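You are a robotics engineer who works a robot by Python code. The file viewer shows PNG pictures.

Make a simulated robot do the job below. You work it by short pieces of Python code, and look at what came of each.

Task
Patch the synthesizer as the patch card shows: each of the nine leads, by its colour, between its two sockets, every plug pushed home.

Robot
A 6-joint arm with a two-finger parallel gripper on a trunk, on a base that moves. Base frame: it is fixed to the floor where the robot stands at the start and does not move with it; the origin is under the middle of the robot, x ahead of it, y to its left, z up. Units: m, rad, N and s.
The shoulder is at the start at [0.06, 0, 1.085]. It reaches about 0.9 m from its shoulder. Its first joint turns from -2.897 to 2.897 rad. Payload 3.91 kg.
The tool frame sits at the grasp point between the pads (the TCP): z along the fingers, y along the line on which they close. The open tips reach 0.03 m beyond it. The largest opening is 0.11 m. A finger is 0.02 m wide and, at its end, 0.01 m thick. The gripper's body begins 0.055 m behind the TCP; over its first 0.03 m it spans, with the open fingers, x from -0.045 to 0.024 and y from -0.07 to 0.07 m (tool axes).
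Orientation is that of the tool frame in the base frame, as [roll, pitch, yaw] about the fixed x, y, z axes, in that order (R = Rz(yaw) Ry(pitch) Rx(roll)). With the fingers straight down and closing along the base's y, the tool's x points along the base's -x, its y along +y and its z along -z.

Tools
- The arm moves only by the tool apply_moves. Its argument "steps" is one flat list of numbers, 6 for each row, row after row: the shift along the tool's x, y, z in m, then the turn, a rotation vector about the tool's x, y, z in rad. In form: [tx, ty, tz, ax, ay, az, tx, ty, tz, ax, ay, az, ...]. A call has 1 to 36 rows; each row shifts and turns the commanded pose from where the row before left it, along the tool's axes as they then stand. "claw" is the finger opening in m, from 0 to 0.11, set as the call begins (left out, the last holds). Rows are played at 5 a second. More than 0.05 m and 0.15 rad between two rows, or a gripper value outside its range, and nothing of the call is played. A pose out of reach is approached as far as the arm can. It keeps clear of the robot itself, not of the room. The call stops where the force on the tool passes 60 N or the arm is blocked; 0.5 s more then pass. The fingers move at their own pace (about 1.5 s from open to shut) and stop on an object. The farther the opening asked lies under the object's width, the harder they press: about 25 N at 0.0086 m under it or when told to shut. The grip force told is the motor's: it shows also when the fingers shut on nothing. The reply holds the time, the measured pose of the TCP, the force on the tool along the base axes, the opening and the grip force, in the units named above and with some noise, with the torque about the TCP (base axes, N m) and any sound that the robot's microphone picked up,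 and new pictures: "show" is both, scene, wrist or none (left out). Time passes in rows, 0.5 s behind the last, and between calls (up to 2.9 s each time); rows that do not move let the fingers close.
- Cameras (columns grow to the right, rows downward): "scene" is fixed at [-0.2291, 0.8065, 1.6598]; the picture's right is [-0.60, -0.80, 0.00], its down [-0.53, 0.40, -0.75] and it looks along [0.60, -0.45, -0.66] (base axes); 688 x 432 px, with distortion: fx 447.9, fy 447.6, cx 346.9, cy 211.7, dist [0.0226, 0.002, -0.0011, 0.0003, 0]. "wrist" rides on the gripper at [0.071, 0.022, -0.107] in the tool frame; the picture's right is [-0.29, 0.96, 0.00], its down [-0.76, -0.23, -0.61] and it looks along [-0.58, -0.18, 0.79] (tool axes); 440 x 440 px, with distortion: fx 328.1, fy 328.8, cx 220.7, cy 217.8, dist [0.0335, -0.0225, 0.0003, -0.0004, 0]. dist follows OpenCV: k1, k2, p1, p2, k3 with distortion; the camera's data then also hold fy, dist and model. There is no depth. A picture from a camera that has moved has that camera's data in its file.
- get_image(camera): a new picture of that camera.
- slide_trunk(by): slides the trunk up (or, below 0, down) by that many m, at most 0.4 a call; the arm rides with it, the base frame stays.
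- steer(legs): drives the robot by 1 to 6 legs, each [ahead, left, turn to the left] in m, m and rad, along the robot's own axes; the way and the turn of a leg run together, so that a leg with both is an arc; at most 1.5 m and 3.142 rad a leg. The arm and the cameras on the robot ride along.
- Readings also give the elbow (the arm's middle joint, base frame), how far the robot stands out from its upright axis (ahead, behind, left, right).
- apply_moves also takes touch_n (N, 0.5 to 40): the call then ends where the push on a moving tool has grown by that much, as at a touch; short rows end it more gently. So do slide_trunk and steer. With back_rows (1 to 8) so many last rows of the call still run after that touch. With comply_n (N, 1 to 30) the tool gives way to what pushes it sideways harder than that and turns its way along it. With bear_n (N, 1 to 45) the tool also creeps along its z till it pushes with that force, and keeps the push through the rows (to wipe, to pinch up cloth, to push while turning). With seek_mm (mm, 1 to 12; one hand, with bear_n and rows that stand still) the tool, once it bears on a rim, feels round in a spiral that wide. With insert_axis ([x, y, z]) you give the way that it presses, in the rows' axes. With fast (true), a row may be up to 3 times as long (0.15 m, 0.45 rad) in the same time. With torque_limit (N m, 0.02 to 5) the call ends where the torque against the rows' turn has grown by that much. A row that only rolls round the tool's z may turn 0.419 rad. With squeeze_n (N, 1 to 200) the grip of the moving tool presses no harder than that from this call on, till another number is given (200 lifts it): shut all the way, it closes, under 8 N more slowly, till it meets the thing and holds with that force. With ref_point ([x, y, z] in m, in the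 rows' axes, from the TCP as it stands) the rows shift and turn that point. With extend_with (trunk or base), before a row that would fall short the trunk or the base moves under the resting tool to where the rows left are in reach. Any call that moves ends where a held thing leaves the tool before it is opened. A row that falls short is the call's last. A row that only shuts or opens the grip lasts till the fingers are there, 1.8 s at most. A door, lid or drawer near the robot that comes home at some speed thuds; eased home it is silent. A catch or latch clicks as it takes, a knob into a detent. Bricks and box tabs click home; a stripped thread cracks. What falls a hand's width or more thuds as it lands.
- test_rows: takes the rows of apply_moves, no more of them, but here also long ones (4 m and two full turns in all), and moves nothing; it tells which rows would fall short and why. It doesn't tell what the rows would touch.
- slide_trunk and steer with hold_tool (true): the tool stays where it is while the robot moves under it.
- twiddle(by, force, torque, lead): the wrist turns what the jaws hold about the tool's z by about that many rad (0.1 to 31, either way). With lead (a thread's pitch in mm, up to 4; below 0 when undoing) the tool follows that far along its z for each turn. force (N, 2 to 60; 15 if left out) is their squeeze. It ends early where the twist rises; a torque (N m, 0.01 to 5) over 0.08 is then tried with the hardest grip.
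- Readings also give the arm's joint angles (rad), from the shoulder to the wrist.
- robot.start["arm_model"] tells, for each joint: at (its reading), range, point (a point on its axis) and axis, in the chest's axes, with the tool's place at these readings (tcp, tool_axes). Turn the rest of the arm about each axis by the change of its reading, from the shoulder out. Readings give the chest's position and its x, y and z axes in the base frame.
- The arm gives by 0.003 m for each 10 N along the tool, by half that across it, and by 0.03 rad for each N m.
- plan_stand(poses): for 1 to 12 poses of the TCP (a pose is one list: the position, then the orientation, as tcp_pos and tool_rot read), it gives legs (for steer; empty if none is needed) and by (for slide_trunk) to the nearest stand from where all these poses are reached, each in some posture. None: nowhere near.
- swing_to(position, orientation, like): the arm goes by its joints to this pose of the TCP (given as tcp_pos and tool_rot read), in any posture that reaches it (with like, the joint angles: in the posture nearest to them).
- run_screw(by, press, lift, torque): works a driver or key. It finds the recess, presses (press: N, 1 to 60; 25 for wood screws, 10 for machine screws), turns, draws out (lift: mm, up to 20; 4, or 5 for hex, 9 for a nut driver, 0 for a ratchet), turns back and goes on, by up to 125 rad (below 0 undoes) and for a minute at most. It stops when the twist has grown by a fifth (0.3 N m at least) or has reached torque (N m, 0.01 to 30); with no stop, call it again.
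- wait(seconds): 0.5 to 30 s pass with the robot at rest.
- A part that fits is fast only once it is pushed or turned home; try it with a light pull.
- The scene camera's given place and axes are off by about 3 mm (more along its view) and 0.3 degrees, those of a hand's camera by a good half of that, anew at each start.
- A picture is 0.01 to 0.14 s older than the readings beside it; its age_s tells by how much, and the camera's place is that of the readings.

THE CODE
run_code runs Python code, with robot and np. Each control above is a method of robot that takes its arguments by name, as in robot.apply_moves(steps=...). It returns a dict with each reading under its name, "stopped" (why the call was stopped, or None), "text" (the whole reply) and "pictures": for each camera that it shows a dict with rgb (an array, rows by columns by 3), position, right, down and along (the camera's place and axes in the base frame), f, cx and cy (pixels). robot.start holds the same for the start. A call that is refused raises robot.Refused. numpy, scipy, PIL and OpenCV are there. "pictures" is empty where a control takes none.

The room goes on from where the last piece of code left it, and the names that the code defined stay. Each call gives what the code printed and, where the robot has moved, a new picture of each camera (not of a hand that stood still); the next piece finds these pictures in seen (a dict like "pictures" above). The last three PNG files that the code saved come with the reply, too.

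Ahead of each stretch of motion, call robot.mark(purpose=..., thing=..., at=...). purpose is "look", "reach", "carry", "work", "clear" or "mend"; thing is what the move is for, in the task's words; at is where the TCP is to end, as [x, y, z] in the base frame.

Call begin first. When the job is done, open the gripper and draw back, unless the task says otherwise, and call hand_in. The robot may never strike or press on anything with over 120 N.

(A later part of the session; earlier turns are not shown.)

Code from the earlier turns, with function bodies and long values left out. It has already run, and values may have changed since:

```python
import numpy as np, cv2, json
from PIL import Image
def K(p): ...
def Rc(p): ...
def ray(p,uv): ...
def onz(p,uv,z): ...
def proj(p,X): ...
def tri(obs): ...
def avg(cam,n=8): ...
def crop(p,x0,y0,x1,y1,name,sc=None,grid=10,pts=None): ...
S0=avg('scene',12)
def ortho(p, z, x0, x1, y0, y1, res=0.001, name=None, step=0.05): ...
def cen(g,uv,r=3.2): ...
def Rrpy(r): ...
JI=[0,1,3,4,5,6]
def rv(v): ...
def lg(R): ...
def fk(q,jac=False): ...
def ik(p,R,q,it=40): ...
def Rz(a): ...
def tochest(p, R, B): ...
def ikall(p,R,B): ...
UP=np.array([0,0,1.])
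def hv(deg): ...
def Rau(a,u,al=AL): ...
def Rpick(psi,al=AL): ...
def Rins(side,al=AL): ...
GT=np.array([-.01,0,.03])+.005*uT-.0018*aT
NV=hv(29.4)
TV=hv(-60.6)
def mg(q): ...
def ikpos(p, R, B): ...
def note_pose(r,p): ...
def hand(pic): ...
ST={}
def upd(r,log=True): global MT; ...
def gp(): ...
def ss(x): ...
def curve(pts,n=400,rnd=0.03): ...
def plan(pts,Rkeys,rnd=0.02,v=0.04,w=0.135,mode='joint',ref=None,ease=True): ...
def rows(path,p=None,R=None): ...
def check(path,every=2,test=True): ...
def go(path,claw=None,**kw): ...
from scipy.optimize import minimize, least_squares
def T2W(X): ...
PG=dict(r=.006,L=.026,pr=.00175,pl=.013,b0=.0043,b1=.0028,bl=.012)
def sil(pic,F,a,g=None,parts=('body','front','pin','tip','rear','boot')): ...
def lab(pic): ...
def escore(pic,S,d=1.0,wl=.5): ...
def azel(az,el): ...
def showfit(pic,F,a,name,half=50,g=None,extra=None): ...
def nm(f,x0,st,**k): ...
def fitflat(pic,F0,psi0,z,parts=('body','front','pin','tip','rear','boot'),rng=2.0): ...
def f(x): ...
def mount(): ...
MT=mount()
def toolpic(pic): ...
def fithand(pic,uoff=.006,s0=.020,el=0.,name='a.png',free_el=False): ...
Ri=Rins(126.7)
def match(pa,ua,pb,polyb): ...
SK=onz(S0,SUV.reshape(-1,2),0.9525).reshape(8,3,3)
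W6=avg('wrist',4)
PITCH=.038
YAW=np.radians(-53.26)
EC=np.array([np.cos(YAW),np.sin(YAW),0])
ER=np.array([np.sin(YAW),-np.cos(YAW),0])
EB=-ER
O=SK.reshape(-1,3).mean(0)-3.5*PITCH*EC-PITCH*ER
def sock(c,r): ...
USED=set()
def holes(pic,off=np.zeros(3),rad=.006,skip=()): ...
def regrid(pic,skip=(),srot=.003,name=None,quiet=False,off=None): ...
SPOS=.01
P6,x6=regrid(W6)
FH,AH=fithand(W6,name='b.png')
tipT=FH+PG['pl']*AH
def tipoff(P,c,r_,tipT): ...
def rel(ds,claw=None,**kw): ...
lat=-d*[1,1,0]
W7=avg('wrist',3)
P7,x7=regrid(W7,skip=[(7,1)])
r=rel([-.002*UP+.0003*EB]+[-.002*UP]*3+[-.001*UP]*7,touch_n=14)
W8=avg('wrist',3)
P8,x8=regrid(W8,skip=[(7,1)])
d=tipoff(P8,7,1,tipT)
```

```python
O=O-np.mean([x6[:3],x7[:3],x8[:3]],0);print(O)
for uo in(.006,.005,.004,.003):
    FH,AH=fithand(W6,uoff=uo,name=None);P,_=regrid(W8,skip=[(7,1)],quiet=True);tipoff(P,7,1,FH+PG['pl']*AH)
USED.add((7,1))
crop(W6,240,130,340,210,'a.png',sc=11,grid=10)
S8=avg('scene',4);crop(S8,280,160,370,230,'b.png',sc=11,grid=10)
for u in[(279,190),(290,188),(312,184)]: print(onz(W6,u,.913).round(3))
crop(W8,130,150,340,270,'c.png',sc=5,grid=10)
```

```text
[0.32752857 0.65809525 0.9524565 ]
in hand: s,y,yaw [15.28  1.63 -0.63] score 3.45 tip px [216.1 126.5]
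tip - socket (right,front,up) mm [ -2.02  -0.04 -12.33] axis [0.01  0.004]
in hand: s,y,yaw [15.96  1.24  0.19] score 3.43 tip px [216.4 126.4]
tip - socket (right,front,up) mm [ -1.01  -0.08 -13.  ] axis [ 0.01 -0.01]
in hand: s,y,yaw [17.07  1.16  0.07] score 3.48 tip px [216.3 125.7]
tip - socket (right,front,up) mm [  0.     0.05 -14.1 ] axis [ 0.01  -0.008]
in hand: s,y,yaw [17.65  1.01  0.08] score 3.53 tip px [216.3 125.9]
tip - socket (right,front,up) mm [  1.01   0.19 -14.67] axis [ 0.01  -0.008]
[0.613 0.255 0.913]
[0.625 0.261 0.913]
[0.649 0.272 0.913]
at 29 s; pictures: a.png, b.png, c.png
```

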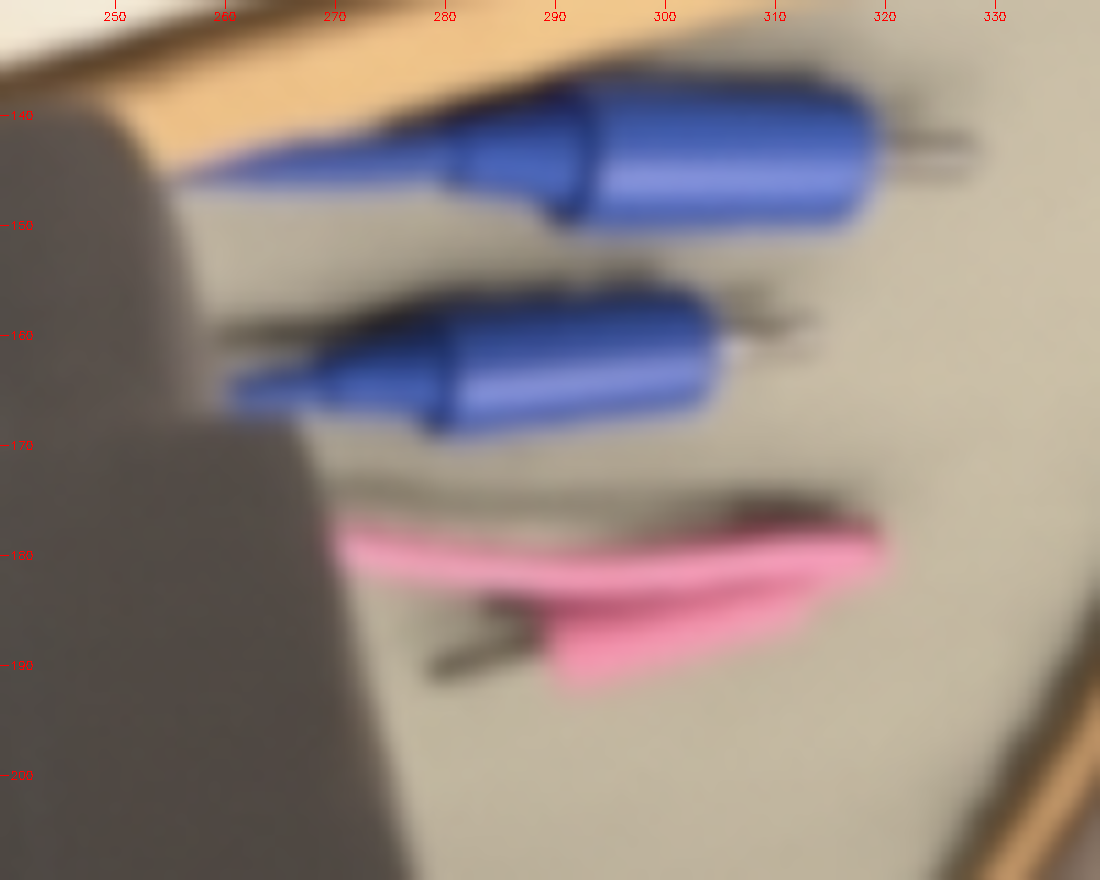

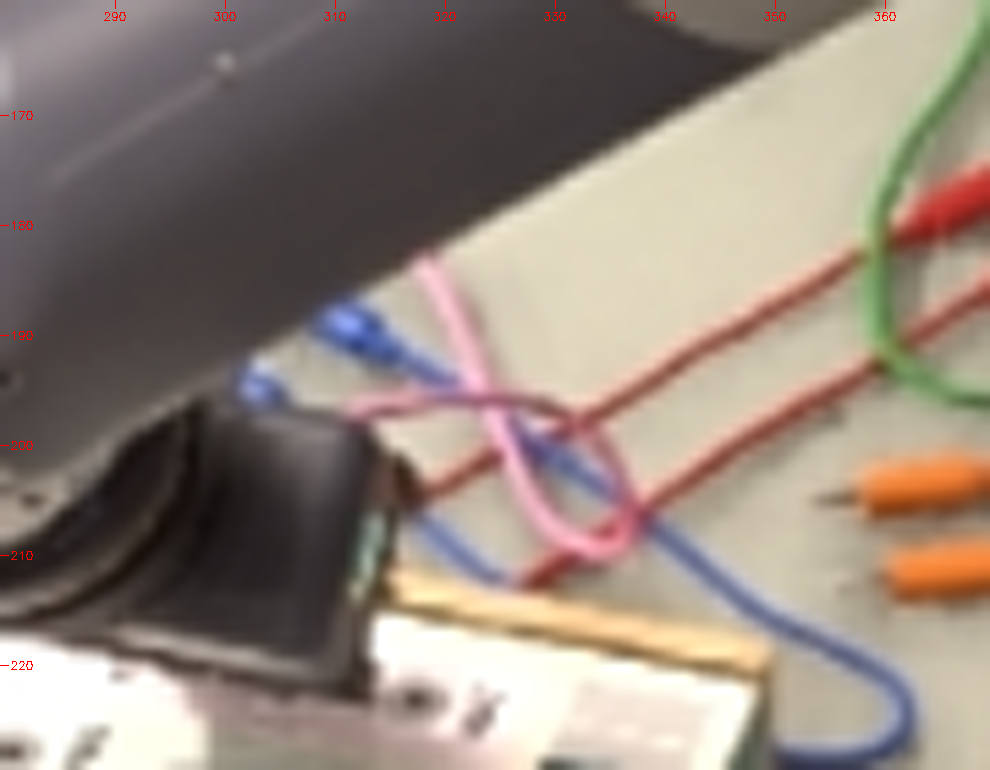

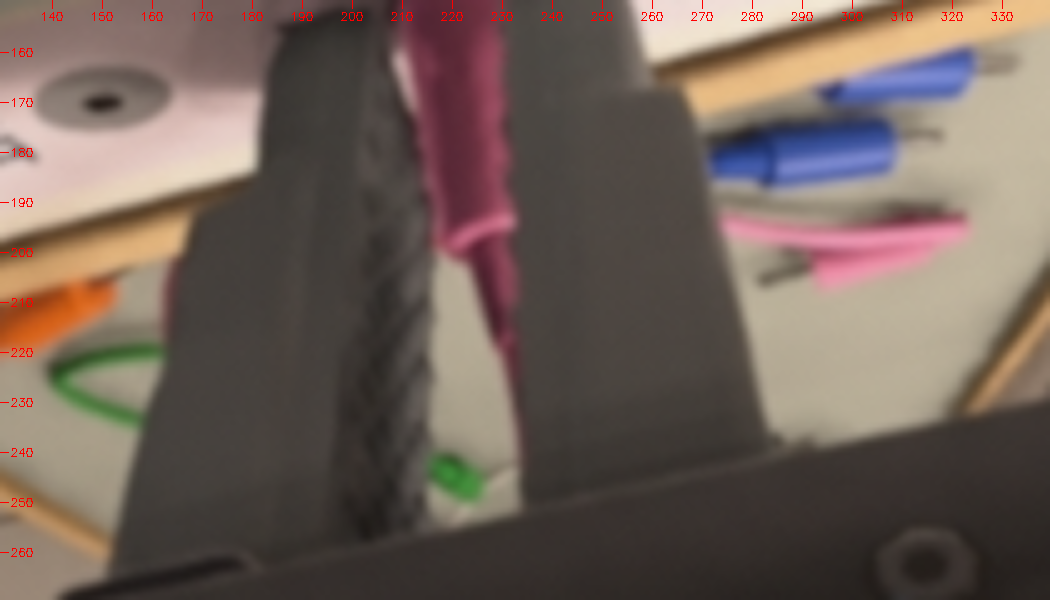

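```python
UO=.004
# card plane
BL=onz(S0,(288.5,171.5),.905);BR=onz(S0,(347.3,105),.905);e=(BR-BL)/np.linalg.norm(BR-BL)
d=ray(S0,(227.3,75));o=S0['position'];TL=o+d*((BL-o)@e)/(d@e);print('card',BL.round(3),BR.round(3),TL.round(3),'n',BL@NV,TL@NV,'t',BL@TV,BR@TV)
C2=np.array([.637,.266,.913]);Rt=Rpick(-155,np.radians(90))
g=gp();z=ST['R'][:,2]
path=plan([g-.04*z,g-.06*z+.07*UP,[.55,.34,1.10],C2+.10*UP,C2+.05*UP],[(1.3,4.5,Rt)],rnd=.015)
path=[(ST['p'].copy(),ST['R'].copy())]+path
check(path,every=3)
robot.mark(purpose='reach',thing='pink lead, second plug',at=list(C2+.024*UP))
r=go(path,claw=.024)
W9=avg('wrist',3);S9=avg('scene',4)
crop(S9,270,140,400,260,'a.png',sc=8,grid=10)
crop(W9,100,20,380,270,'b.png',sc=4,grid=20,pts=proj(W9,C2))
```

```text
card [0.694 0.317 0.905] [ 0.905 -0.053  0.905] [0.825 0.392 1.165] n 0.7599665675411436 0.9110275847134904 t 0.06443348873044293 0.4902108840630762
0 [0.455 0.422 0.97 ] pin [ 0.01 -0.   -1.  ] [-0.86  0.72  1.48 -0.66  1.17  2.12] [0.957, 1.018, 1.005, 1.056]
3 [0.436 0.446 1.055] pin [-0.04 -0.01 -1.  ] [-0.91  0.61  1.36 -0.58  1.4   1.95] [1.041, 1.101, 1.092, 1.142]
6 [0.471 0.415 1.093] pin [-0.29 -0.06 -0.95] [-0.75  0.58  1.23 -0.45  1.5   1.43] [1.076, 1.136, 1.145, 1.189]
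9 [0.522 0.366 1.097] pin [-0.48 -0.1  -0.87] [-0.55  0.61  1.12 -0.32  1.51  0.9 ] [1.083, 1.148, 1.176, 1.211]
12 [0.57  0.323 1.08 ] pin [-0.57 -0.16 -0.81] [-0.37  0.69  1.03 -0.19  1.49  0.39] [1.071, 1.145, 1.184, 1.213]
15 [0.618 0.282 1.032] pin [-0.56 -0.22 -0.8 ] [-0.21  0.8   0.97 -0.06  1.39 -0.07] [1.026, 1.108, 1.147, 1.174]
18 [0.637 0.266 0.963] pin [-0.52 -0.24 -0.82] [-0.15  0.91  0.99 -0.    1.24 -0.28] [0.959, 1.044, 1.079, 1.109]
every row is in reach
t 34.2 stopped None err mm [-1.  -2.6 -3. ] rot [-0.001  0.013 -0.006] F [0.8, -0.6, 0.6] w 0.0236 0.1 q [-0.15   0.915  0.993  0.002  1.246 -0.281] chest 1.0856 []
at 34 s; pictures: scene, wrist, a.png, b.png
```

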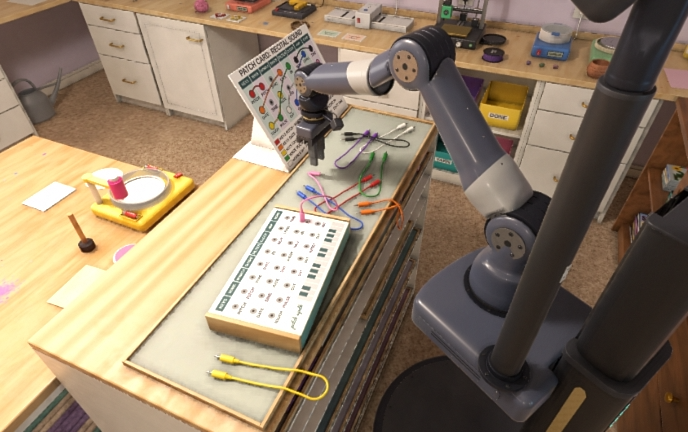

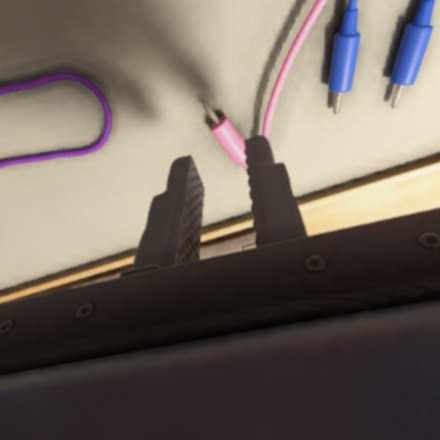

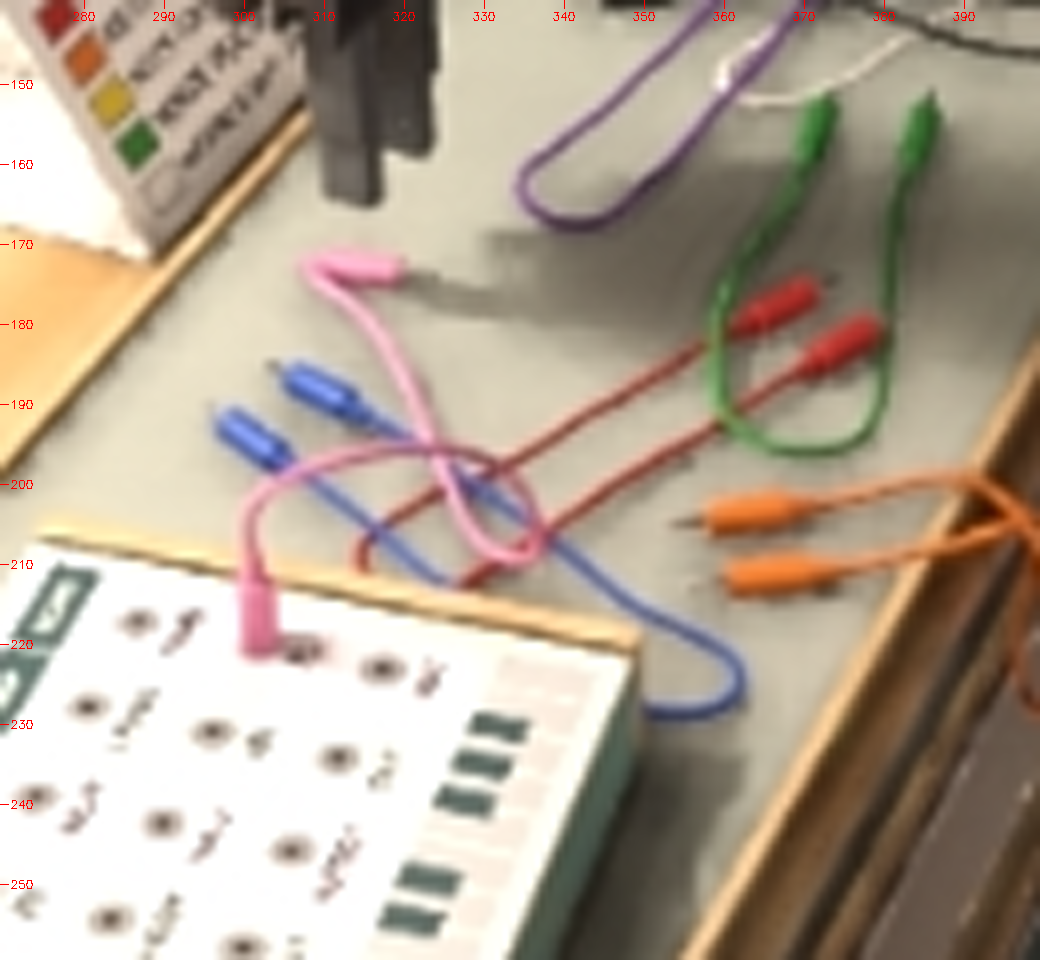

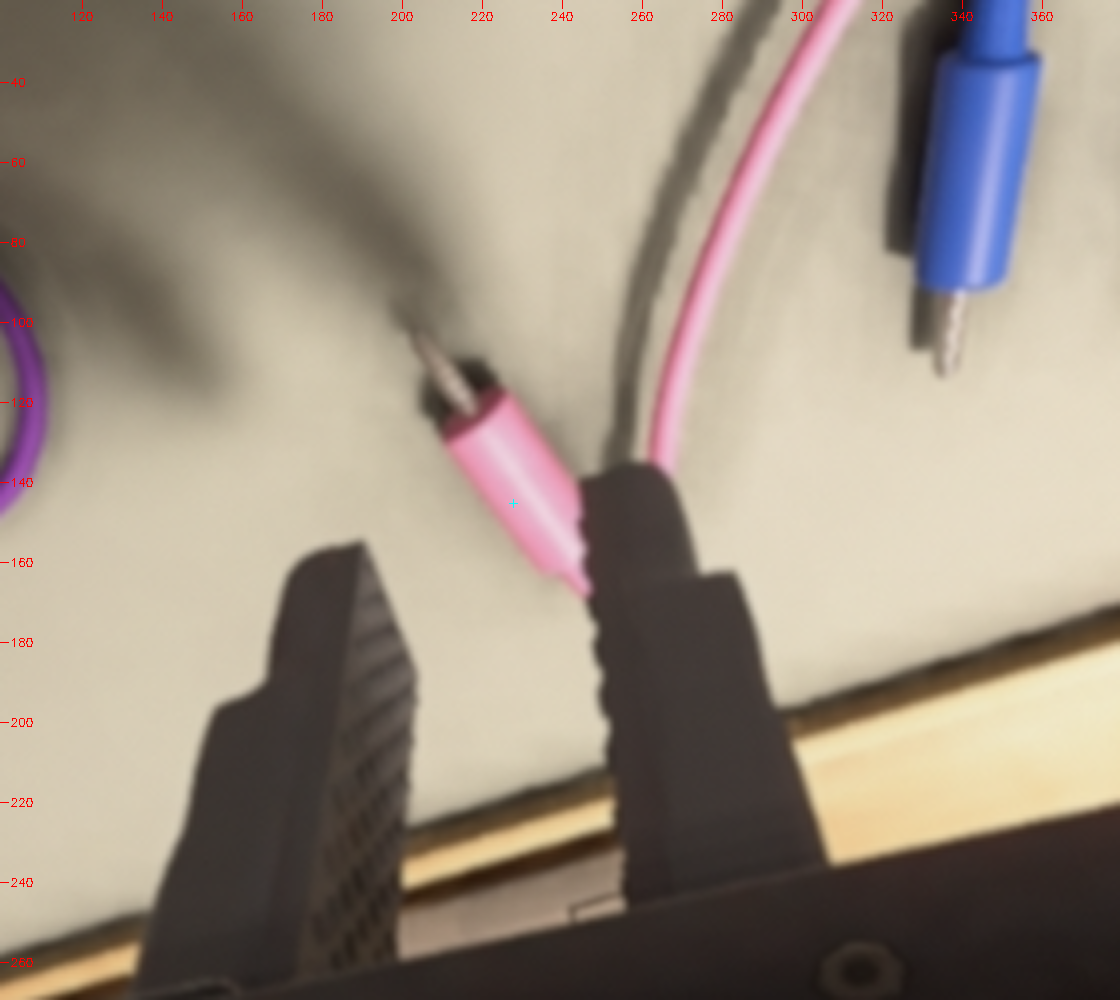

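```python
F,psi,sc=fitflat(W9,onz(W9,(219,122),.913),-135,.913,parts=('body','front','pin','tip'));print(F,psi,sc)
showfit(W9,F,hv(psi),'a.png')
a=hv(psi);b=np.cross(UP,a)
poly=[(308,173),(313,177),(318,183),(322,191),(325,200),(329,207)]
for u in[(265,135),(268,110),(276,80),(289,50),(305,25)]:
    d,X,v=match(W9,u,S9,poly);print(u,X.round(3),v.round(0),round(d,1),'along,left',np.round([(X-F)@a,(X-F)@b],3))
crop(S9,298,160,332,195,'b.png',sc=26,grid=2,pts=proj(S9,[F,F-a*.026,F-a*.036]))
```

```text
[0.62456013 0.25840553 0.913     ] -137.18263615917613 3.36028436738594
(265, 135) [0.626 0.285 0.918] [311. 175.] 0.1 along,left [-0.019 -0.019]
(268, 110) [0.613 0.284 0.916] [314. 178.] 0.1 along,left [-0.009 -0.027]
(276, 80) [0.598 0.285 0.914] [317. 181.] 0.0 along,left [ 0.002 -0.038]
(289, 50) [0.583 0.288 0.914] [319. 184.] 0.0 along,left [ 0.01 -0.05]
(305, 25) [0.572 0.293 0.916] [320. 187.] 0.1 along,left [ 0.016 -0.061]
at 34 s; pictures: a.png, b.png
```

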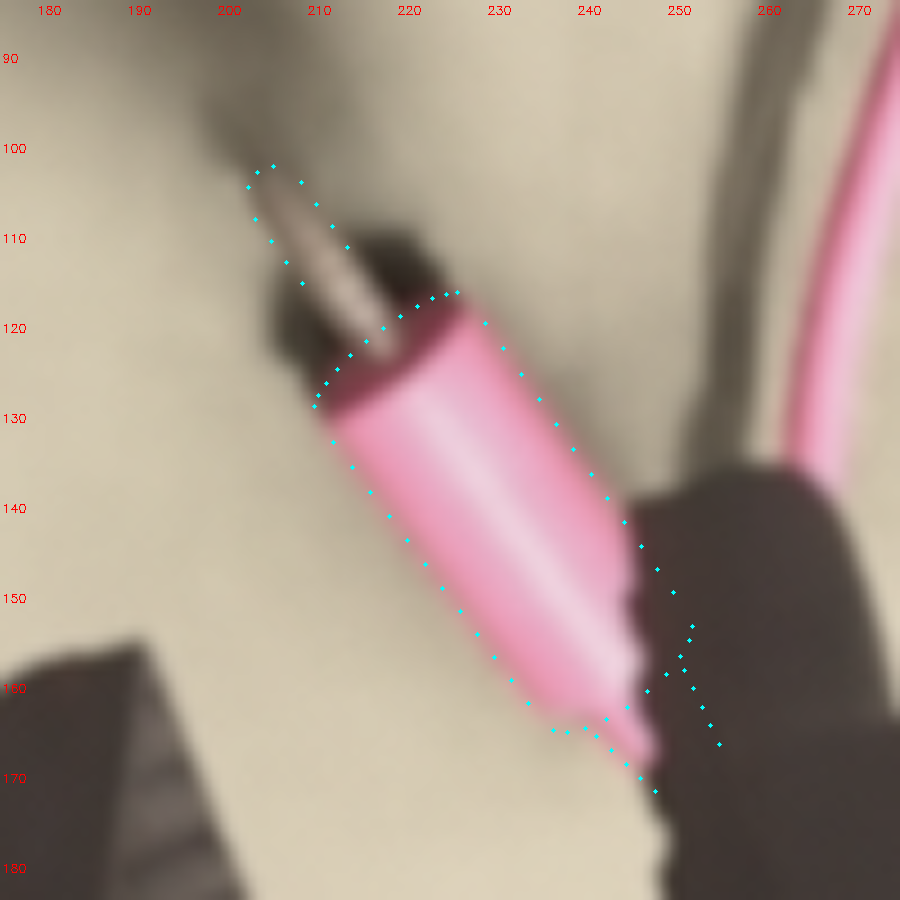

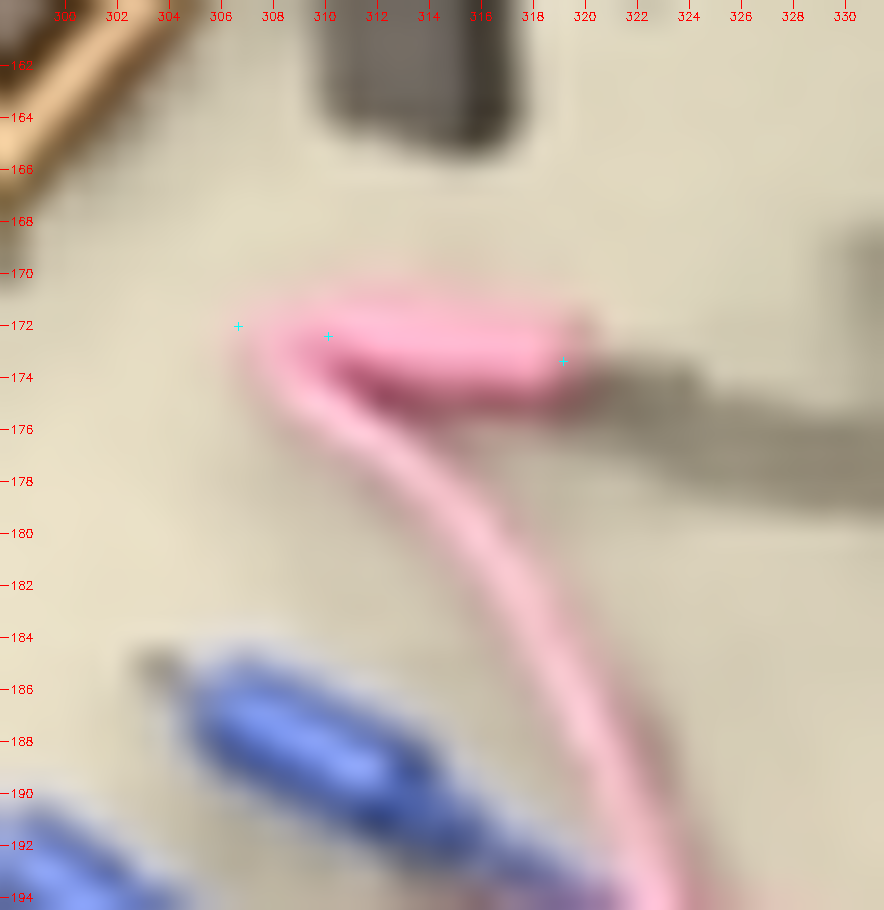

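```python
def upd(r,cmd=None,log=True):
    global MT
    pic=robot.get_image(camera='wrist')['pictures']['wrist']
    if log: note_pose(r,pic); MT=mount()
    p1,R1=hand(pic);p2,R2=np.array(r['tcp_pos']),Rrpy(r['tool_rot'])
    pm=(p1+p2)/2;Rm=rv(lg(R2@R1.T)/2)@R1;ST['pm'],ST['Rm']=pm,Rm
    if cmd is None: ST['p'],ST['R']=pm,Rm
    else:
        k=.9 if r['stopped'] else .35
        ST['p']=cmd[0]+k*(pm-cmd[0]);ST['R']=rv(.2*lg(Rm@cmd[1].T))@cmd[1]
        if np.linalg.norm(pm-cmd[0])>.006: ST['p']=pm
        if np.linalg.norm(lg(Rm@cmd[1].T))>.025: ST['R']=Rm
    c=r['chest position'];ax=r['chest axes'][0]
    ST['B']=(c[0],c[1],np.arctan2(ax[1],ax[0]),c[2]); ST['q']=np.array(r['joint angles'])[JI]; ST['r']=r
def extra(r): return [l for l in r['text'].split('\n')[1:] if not l.startswith(('tcp_pos','tool_rot','contact_force','mean force','moment','width','finger_force','joint','elbow','trunk','robot x','stands','chest','stopped'))]
def go(path,claw=None,**kw):
    st=rows(path)
    for i in range(0,len(st),216):
        a=dict(steps=st[i:i+216],**kw)
        if claw is not None: a['claw']=claw
        r=robot.apply_moves(**a)
        if r['stopped']: break
    upd(r,path[-1]); e=ST['pm']-path[-1][0]
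    print('t',r['time_s'],'rows',len(path),'stopped',(r['stopped'] or '')[:60],'err mm',(e*1e3).round(1),'rot',lg(ST['Rm']@path[-1][1].T).round(3),'F',r['contact_force'],'w',r['width'],r['finger_force'],'q',ST['q'],extra(r))
    return r
def rel(ds,claw=None,**kw):
    P=ST['p']+np.cumsum(np.array(ds,float),0)
    return go([(p,ST['R']) for p in P],claw=claw,**kw)
def shut(): return rel([np.zeros(3)],claw=0.)
ZM=.9072
TD=np.array([0,0,.025]);A90=np.radians(90)
sh=(ST['p']-hand(W9)[0])*[1,1,0]
Gt=F-.006*hv(psi)+.001*np.cross(UP,hv(psi))+sh;Gt[2]=ZM+.0065
Rt=Rpick(psi,A90)
path=plan([Gt+.018*UP,Gt],[(0,1,Rt,'slerp')],ref=TD,v=.014,rnd=.004)
r=go(path,claw=.021)
Wa=avg('wrist',2);crop(Wa,150,80,310,240,'a.png',sc=6)
```

```text
t 35.7 rows 6 stopped  err mm [-1.8  1.1  2.3] rot [ 0.002 -0.002  0.005] F [-1.3, -1.8, 4.5] w 0.0208 0.0 q [-0.154  0.965  1.045  0.002  1.127 -0.6  ] []
at 36 s; pictures: scene, wrist, a.png
```

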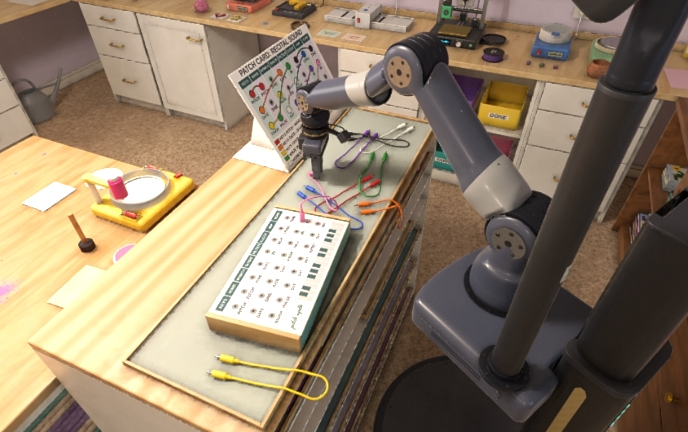

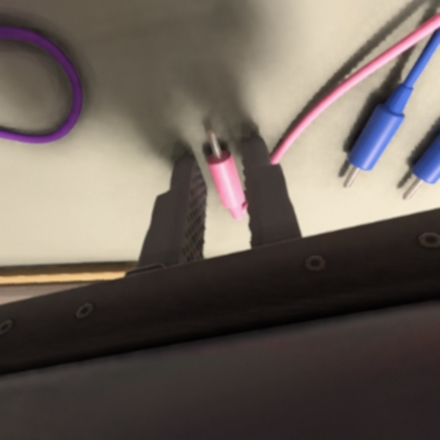

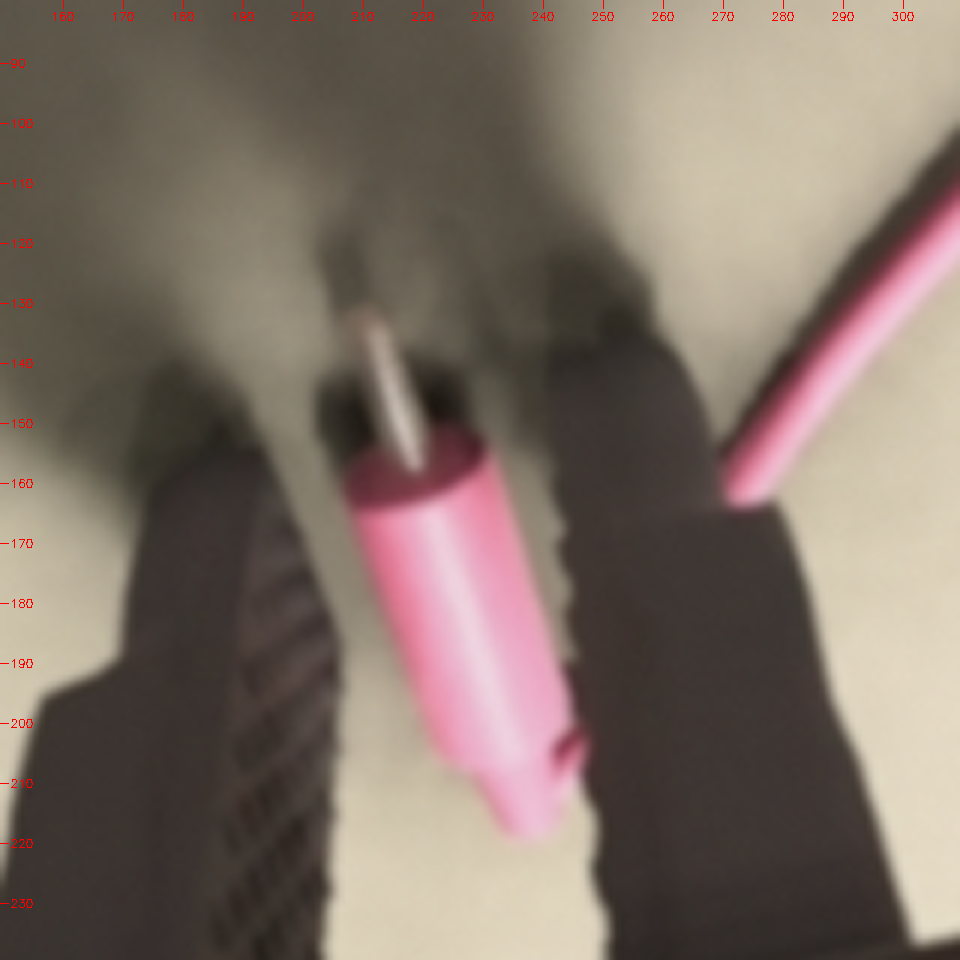

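```python
r=rel([.0005*UP],claw=0.)
robot.mark(purpose='work',thing='pink lead, second plug: turn it on the mat for a tilted grip',at=[.628,.25,.94])
g=ST['p']+ST['R']@TD;print(g)
Rt2=Rpick(-65,A90);g2=np.array([.628,.248,ZM+.0085])
path=plan([(g+g2)/2+.003*UP,g2],[(0,2,Rt2,'slerp')],ref=TD,rnd=.003)
r=go(path)
Wa=avg('wrist',2);crop(Wa,120,60,340,260,'a.png',sc=5)
Sa=avg('scene',3);crop(Sa,270,120,400,240,'b.png',sc=8)
```

```text
t 36.9 rows 1 stopped  err mm [-0.6  1.6  0.7] rot [ 0.006  0.002 -0.003] F [-1.5, 1.5, 3.9] w 0.0111 25.0 q [-0.154  0.967  1.042  0.007  1.133 -0.597] []
[0.62880777 0.2627289  0.91525979]
t 39.7 rows 11 stopped  err mm [-1.2  0.4  0.2] rot [-0.     0.001  0.006] F [0.5, 0.8, 0.7] w 0.011 25.1 q [-0.129  0.958  1.058  0.     1.126 -1.883] []
at 40 s; pictures: scene, wrist, a.png, b.png
```

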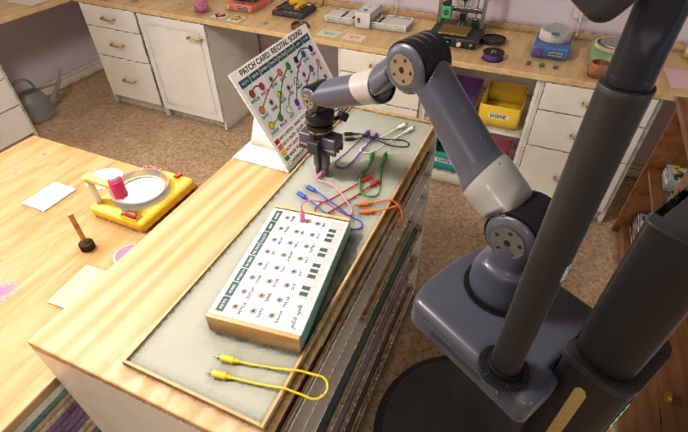

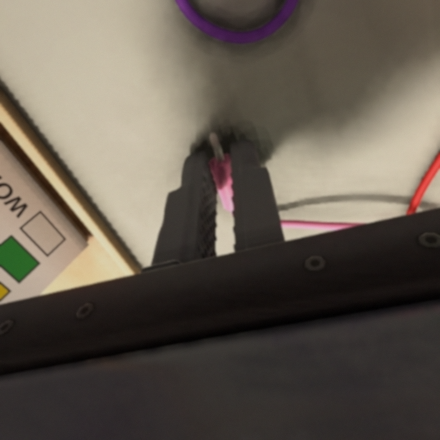

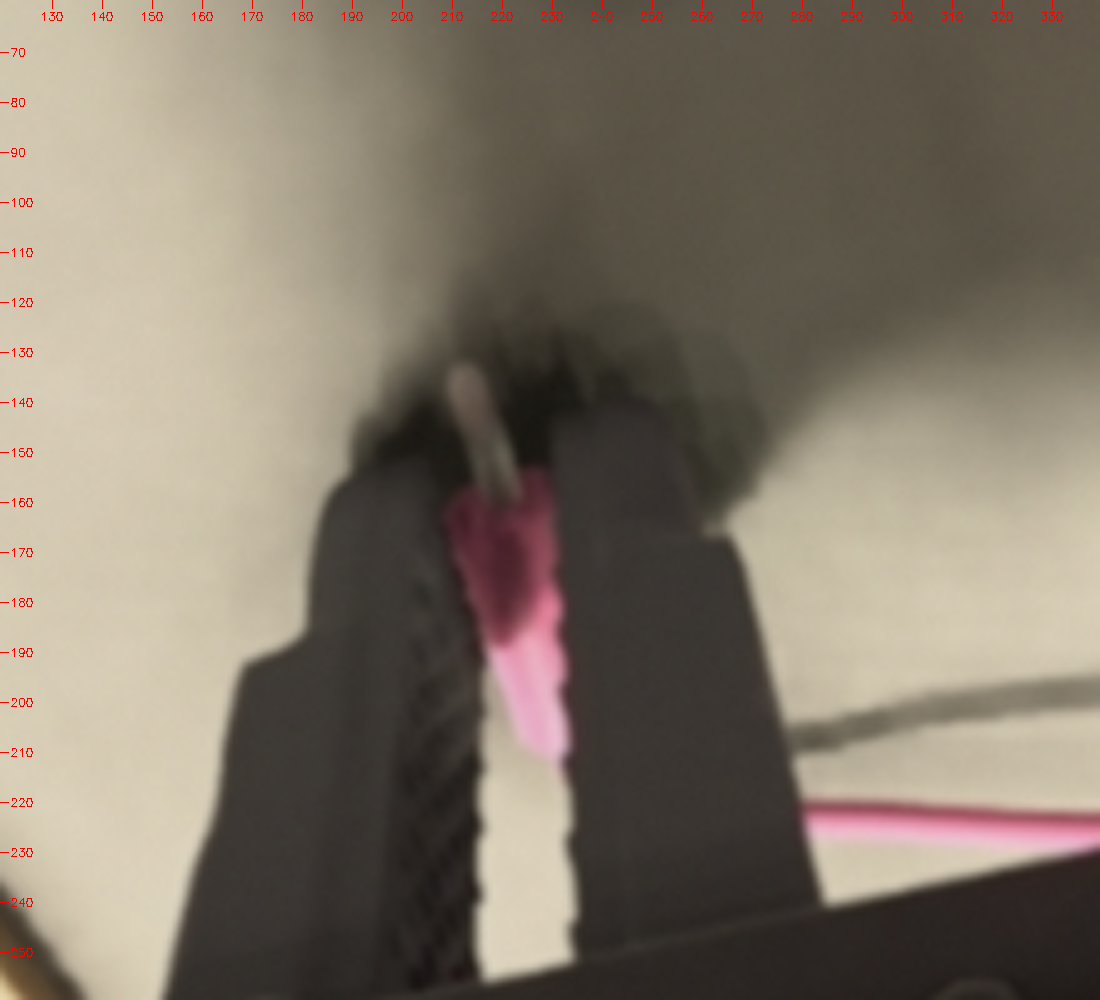

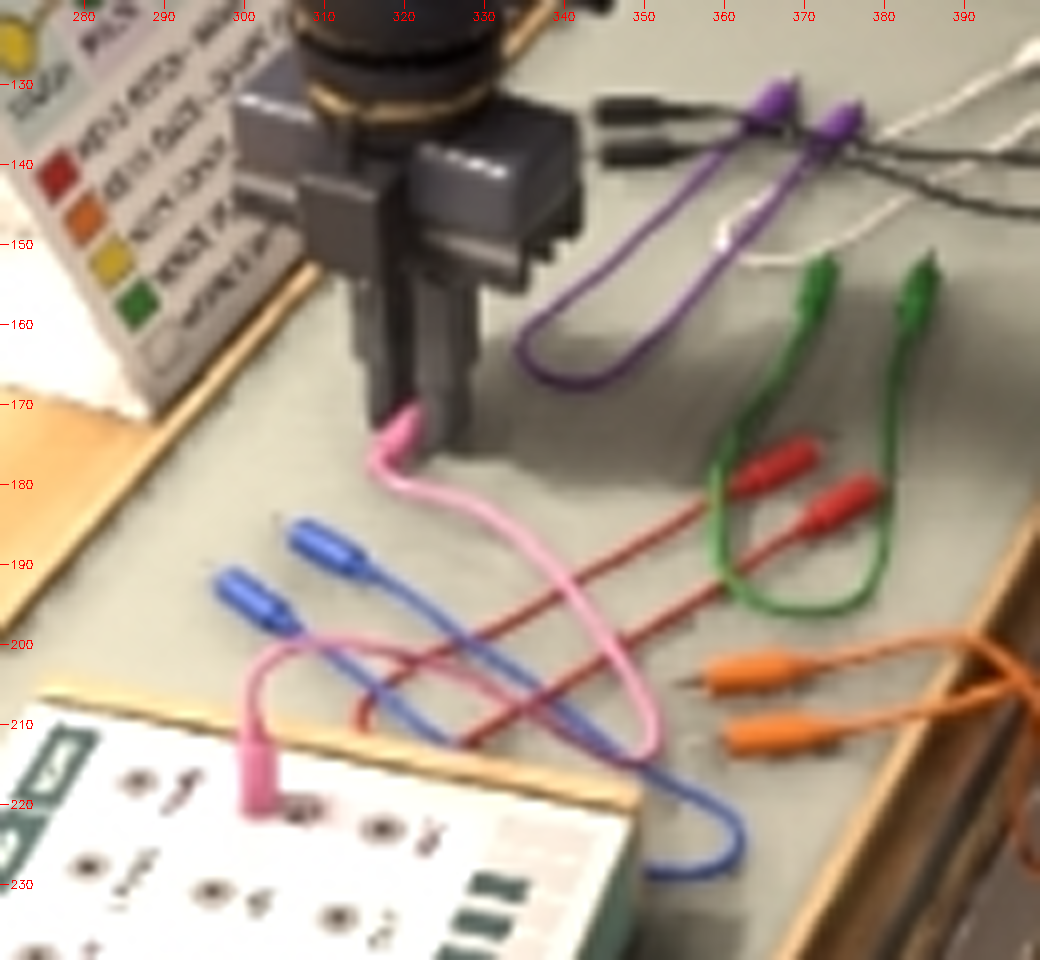

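```python
g=ST['p']+ST['R']@TD;a=hv(-65);G=g+.005*a-.019*a;G[2]=ZM+.005
R=Rpick(-65)
path=[(ST['p'].copy(),ST['R'].copy())]+plan([G+.008*UP],[(0,1,R,'slerp')])
check(path,every=3)
robot.mark(purpose='reach',thing='pink lead, second plug',at=list(G-R@GT))
r=go(path,claw=.024)
def look(F0,psi0,z=None,n=2,rng=3.,name='a.png',uv=None,parts=('body','front','pin','tip','rear')):
    z=ZM+.005 if z is None else z
    W=avg('wrist',n);ST['W']=W
    if uv is not None: F0=onz(W,uv,z)
    F,psi,sc=fitflat(W,F0,psi0,z,parts=parts,rng=rng);showfit(W,F,hv(psi),name,half=60)
    sh=(ST['p']-hand(W)[0])*[1,1,0];print('plug',F.round(4),round(psi,1),'score',round(sc,2),'shift',(sh*1e3).round(1))
    return F+sh,psi
F,psi=look(g+.005*a,-65)
```

```text
0 [0.625 0.254 0.915] pin [ 0.24 -0.52 -0.82] [-0.13  0.96  1.06 -0.    1.12 -1.88] [0.911, 0.996, 1.031, 1.061]
3 [0.624 0.257 0.917] pin [ 0.34 -0.72 -0.61] [-0.26  0.93  1.15 -0.35  1.04 -1.58] [0.912, 0.982, 1.046, 1.043]
6 [0.623 0.259 0.918] pin [ 0.41 -0.87 -0.28] [-0.4   0.97  1.2  -0.78  1.09 -1.2 ] [0.913, 0.958, 1.048, 1.006]
9 [0.622 0.261 0.92 ] pin [ 0.42 -0.91 -0.  ] [-0.49  1.05  1.19 -1.05  1.24 -0.97] [0.915, 0.935, 1.037, 0.968]
every row is in reach
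t 42.9 rows 10 stopped  err mm [-0.9 -0.5 -1.1] rot [-0.001  0.001  0.002] F [-0.1, -0.4, -0.2] w 0.0238 0.1 q [-0.483  1.049  1.199 -1.049  1.232 -0.97 ] []
plug [0.6277 0.2423 0.9122] -65.7 score 3.59 shift [0.8 0.2 0. ]
at 43 s; pictures: scene, wrist, a.png
```

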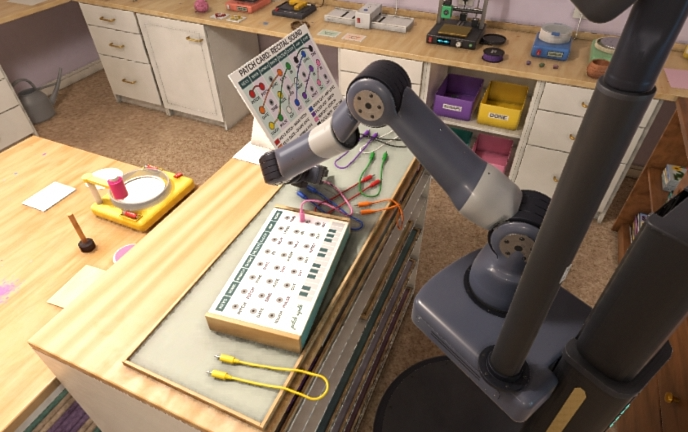

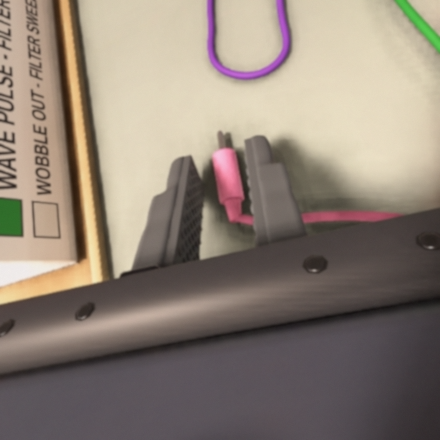

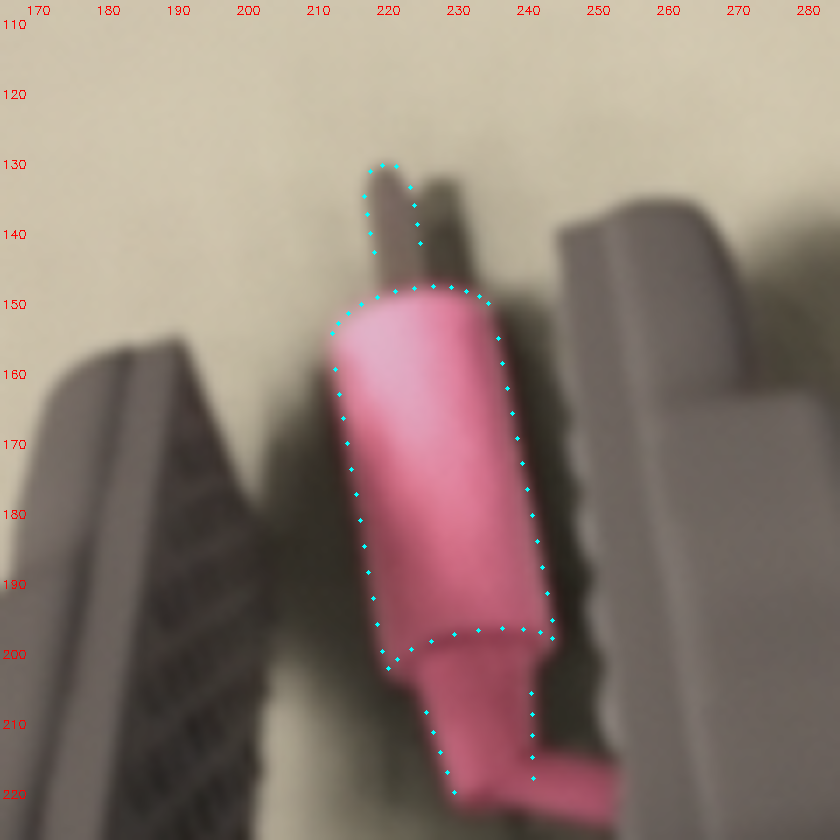

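```python
def grab(F,psi,zs=None,back=.0185,R=None,name='a.png',over=.003):
    global FH,AH,tipT
    zs=ZM if zs is None else zs
    G=F-back*hv(psi);G[2]=zs+.005;R=Rpick(psi) if R is None else R
    g=gp();pts=[G+.003*UP]
    if g[2]-G[2]>.014: pts=[G+.009*UP-.002*hv(psi)]+pts
    path=plan(pts,[(0,1,R,'slerp')],v=.005,rnd=.002,ease=False)
    n=int(np.ceil((.003+over)/.0012));path+=[(path[-1][0]-.0012*(i+1)*UP,R) for i in range(n)]
    r=go(path,touch_n=2.5);print('grip z',round((ST['pm']+ST['Rm']@GT)[2],4))
    if not r['stopped']: print('NO TOUCH');return
    r=shut();W=avg('wrist',2);ST['W']=W
    FH,AH=fithand(W,uoff=UO,s0=.017,name=name);tipT=FH+PG['pl']*AH
robot.mark(purpose='reach',thing='pink lead, second plug',at=list(F-.0185*hv(psi)-Rpick(psi)@GT))
grab(F,psi)
def over(c,r_,R,h=.010): return sock(c,r_)+h*UP+R@(GT-tipT)
end=over(6,2,Ri)
path=plan([[.61,.26,.98],[.52,.30,1.06],[.42,.36,1.07],end+.04*UP,end],[(.5,3.8,Ri)],rnd=.02)
check(path,every=3)
```

```text
t 44.4 rows 7 stopped stopped in row 5: the force on the tool changed by as much a err mm [-0.5 -1.   5.5] rot [ 0.004 -0.002  0.   ] F [0.0, -0.2, 0.2] w 0.0238 0.1 q [-0.482  1.063  1.194 -1.045  1.234 -0.955] []
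grip z 0.9134
t 45.1 rows 1 stopped  err mm [0.3 0.1 0.5] rot [ 0.002 -0.     0.   ] F [-0.5, 0.2, -0.4] w 0.0108 25.2 q [-0.482  1.065  1.19  -1.045  1.234 -0.958] []
in hand: s,y,yaw [17.18  0.95  0.15] score 3.38 tip px [216.4 125.6]
0 [0.618 0.259 0.932] pin [ 0.41 -0.91 -0.  ] [-0.49  1.02  1.21 -1.04  1.25 -0.98] [0.927, 0.947, 1.049, 0.98]
3 [0.597 0.266 0.99 ] pin [ 0.25 -0.97 -0.06] [-0.51  0.86  1.29 -0.99  1.27 -0.72] [0.979, 0.991, 1.094, 1.032]
6 [0.567 0.279 1.018] pin [ 0.07 -0.98 -0.19] [-0.55  0.75  1.38 -0.94  1.28 -0.34] [1.0, 1.011, 1.103, 1.06]
9 [0.541 0.291 1.041] pin [-0.08 -0.93 -0.37] [-0.59  0.65  1.45 -0.88  1.28  0.03] [1.02, 1.036, 1.107, 1.091]
12 [0.514 0.304 1.058] pin [-0.19 -0.81 -0.56] [-0.64  0.57  1.5  -0.83  1.29  0.41] [1.037, 1.063, 1.108, 1.123]
15 [0.485 0.321 1.063] pin [-0.24 -0.63 -0.74] [-0.7   0.52  1.55 -0.78  1.3   0.81] [1.04, 1.07, 1.094, 1.124]
18 [0.453 0.34  1.067] pin [-0.22 -0.42 -0.88] [-0.77  0.47  1.59 -0.72  1.31  1.23] [1.044, 1.082, 1.088, 1.129]
21 [0.423 0.366 1.065] pin [-0.13 -0.19 -0.97] [-0.85  0.45  1.61 -0.66  1.32  1.65] [1.046, 1.095, 1.088, 1.136]
24 [0.406 0.413 1.041] pin [-0. -0. -1.] [-0.93  0.53  1.55 -0.61  1.31  2.09] [1.028, 1.09, 1.078, 1.128]
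26 [0.402 0.43  0.995] pin [ 0. -0. -1.] [-0.96  0.63  1.55 -0.61  1.24  2.18] [0.982, 1.044, 1.032, 1.082]
every row is in reach
at 45 s; pictures: scene, wrist, a.png
```

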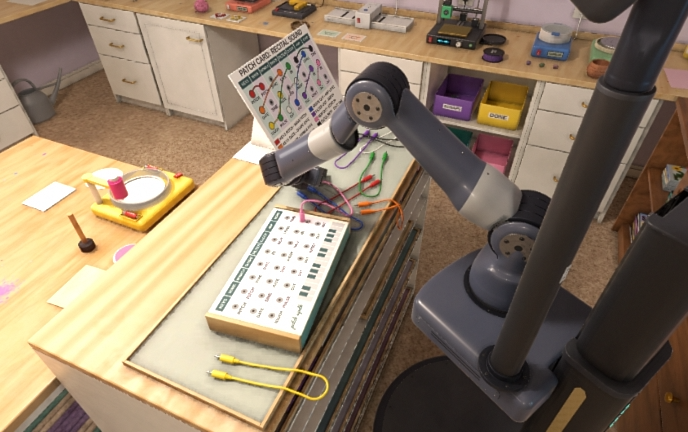

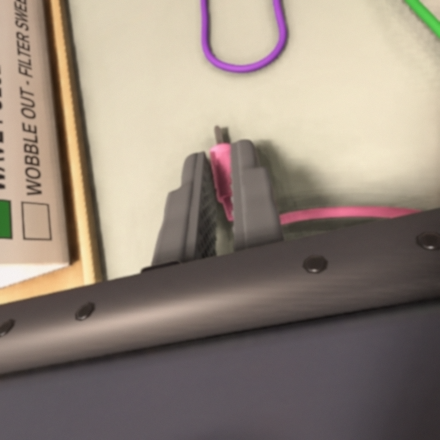

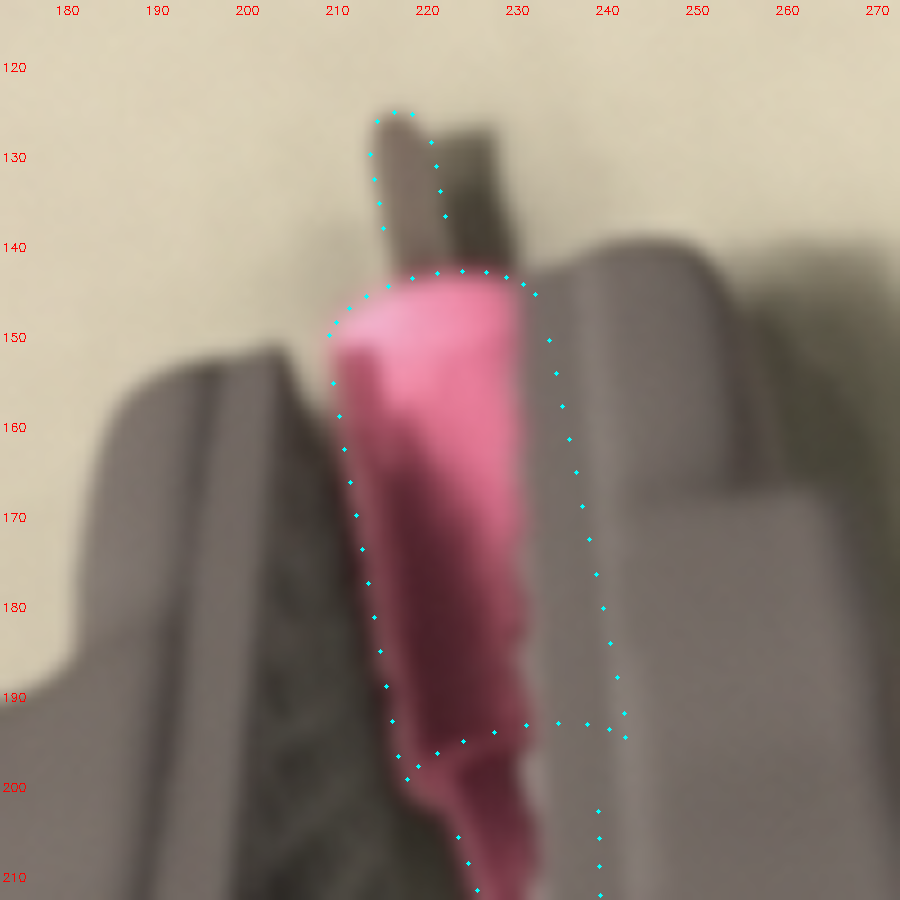

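```python
robot.mark(purpose='carry',thing='pink lead, second plug',at=list(end-Ri@GT))
r=go(path)
def aim(c,r_,uo=None,skip=()):
    global FH,AH,tipT,DD
    W=avg('wrist',3);ST['W']=W;P,x=regrid(W,skip=skip);ST['P']=P
    FH,AH=fithand(W,uoff=UO if uo is None else uo,s0=.017,name=None);tipT=FH+PG['pl']*AH
    DD=tipoff(P,c,r_,tipT)
    S=sil(toolpic(W),FH,AH,None,('front','pin','tip'))
    U=np.r_[proj(toolpic(W),S[:,0]),proj(P,[sock(i,j) for i in range(max(0,c-1),min(8,c+2)) for j in range(3)])]
    im=cv2.resize(W['rgb'][0:240,80:360],None,fx=4,fy=4,interpolation=cv2.INTER_CUBIC)
    for u,v in U:
        if abs(u)<1e3 and abs(v)<1e3: cv2.circle(im,(int((u-80+.5)*4),int((v+.5)*4)),2,(0,255,255),-1)
    Image.fromarray(im).save('a.png')
aim(6,2)
def scn(name='b.png',box=(190,130,420,380),n=3):
    S=avg('scene',n);ST['S']=S;crop(S,*box,name,grid=10);return S
scn();
```

```text
t 51.5 rows 27 stopped  err mm [ 0.2  0.3 -0.8] rot [ 0.002 -0.004  0.001] F [-0.7, 0.6, -0.6] w 0.0108 24.8 q [-0.956  0.627  1.557 -0.62   1.236  2.178] []
grid {(5, 1): 0.1, (5, 2): 0.03, (6, 0): 0.05, (6, 1): 0.1, (6, 2): 0.12, (7, 0): 0.1} shift mm [ 1.28 -0.95 -0.45] rot [-0.0009 -0.0015 -0.001 ]
in hand: s,y,yaw [16.55  1.12 -0.79] score 3.36 tip px [216.  126.9]
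tip - socket (right,front,up) mm [ 0.91 -0.47  9.84] axis [0.003 0.011]
at 52 s; pictures: scene, wrist, a.png, b.png
```

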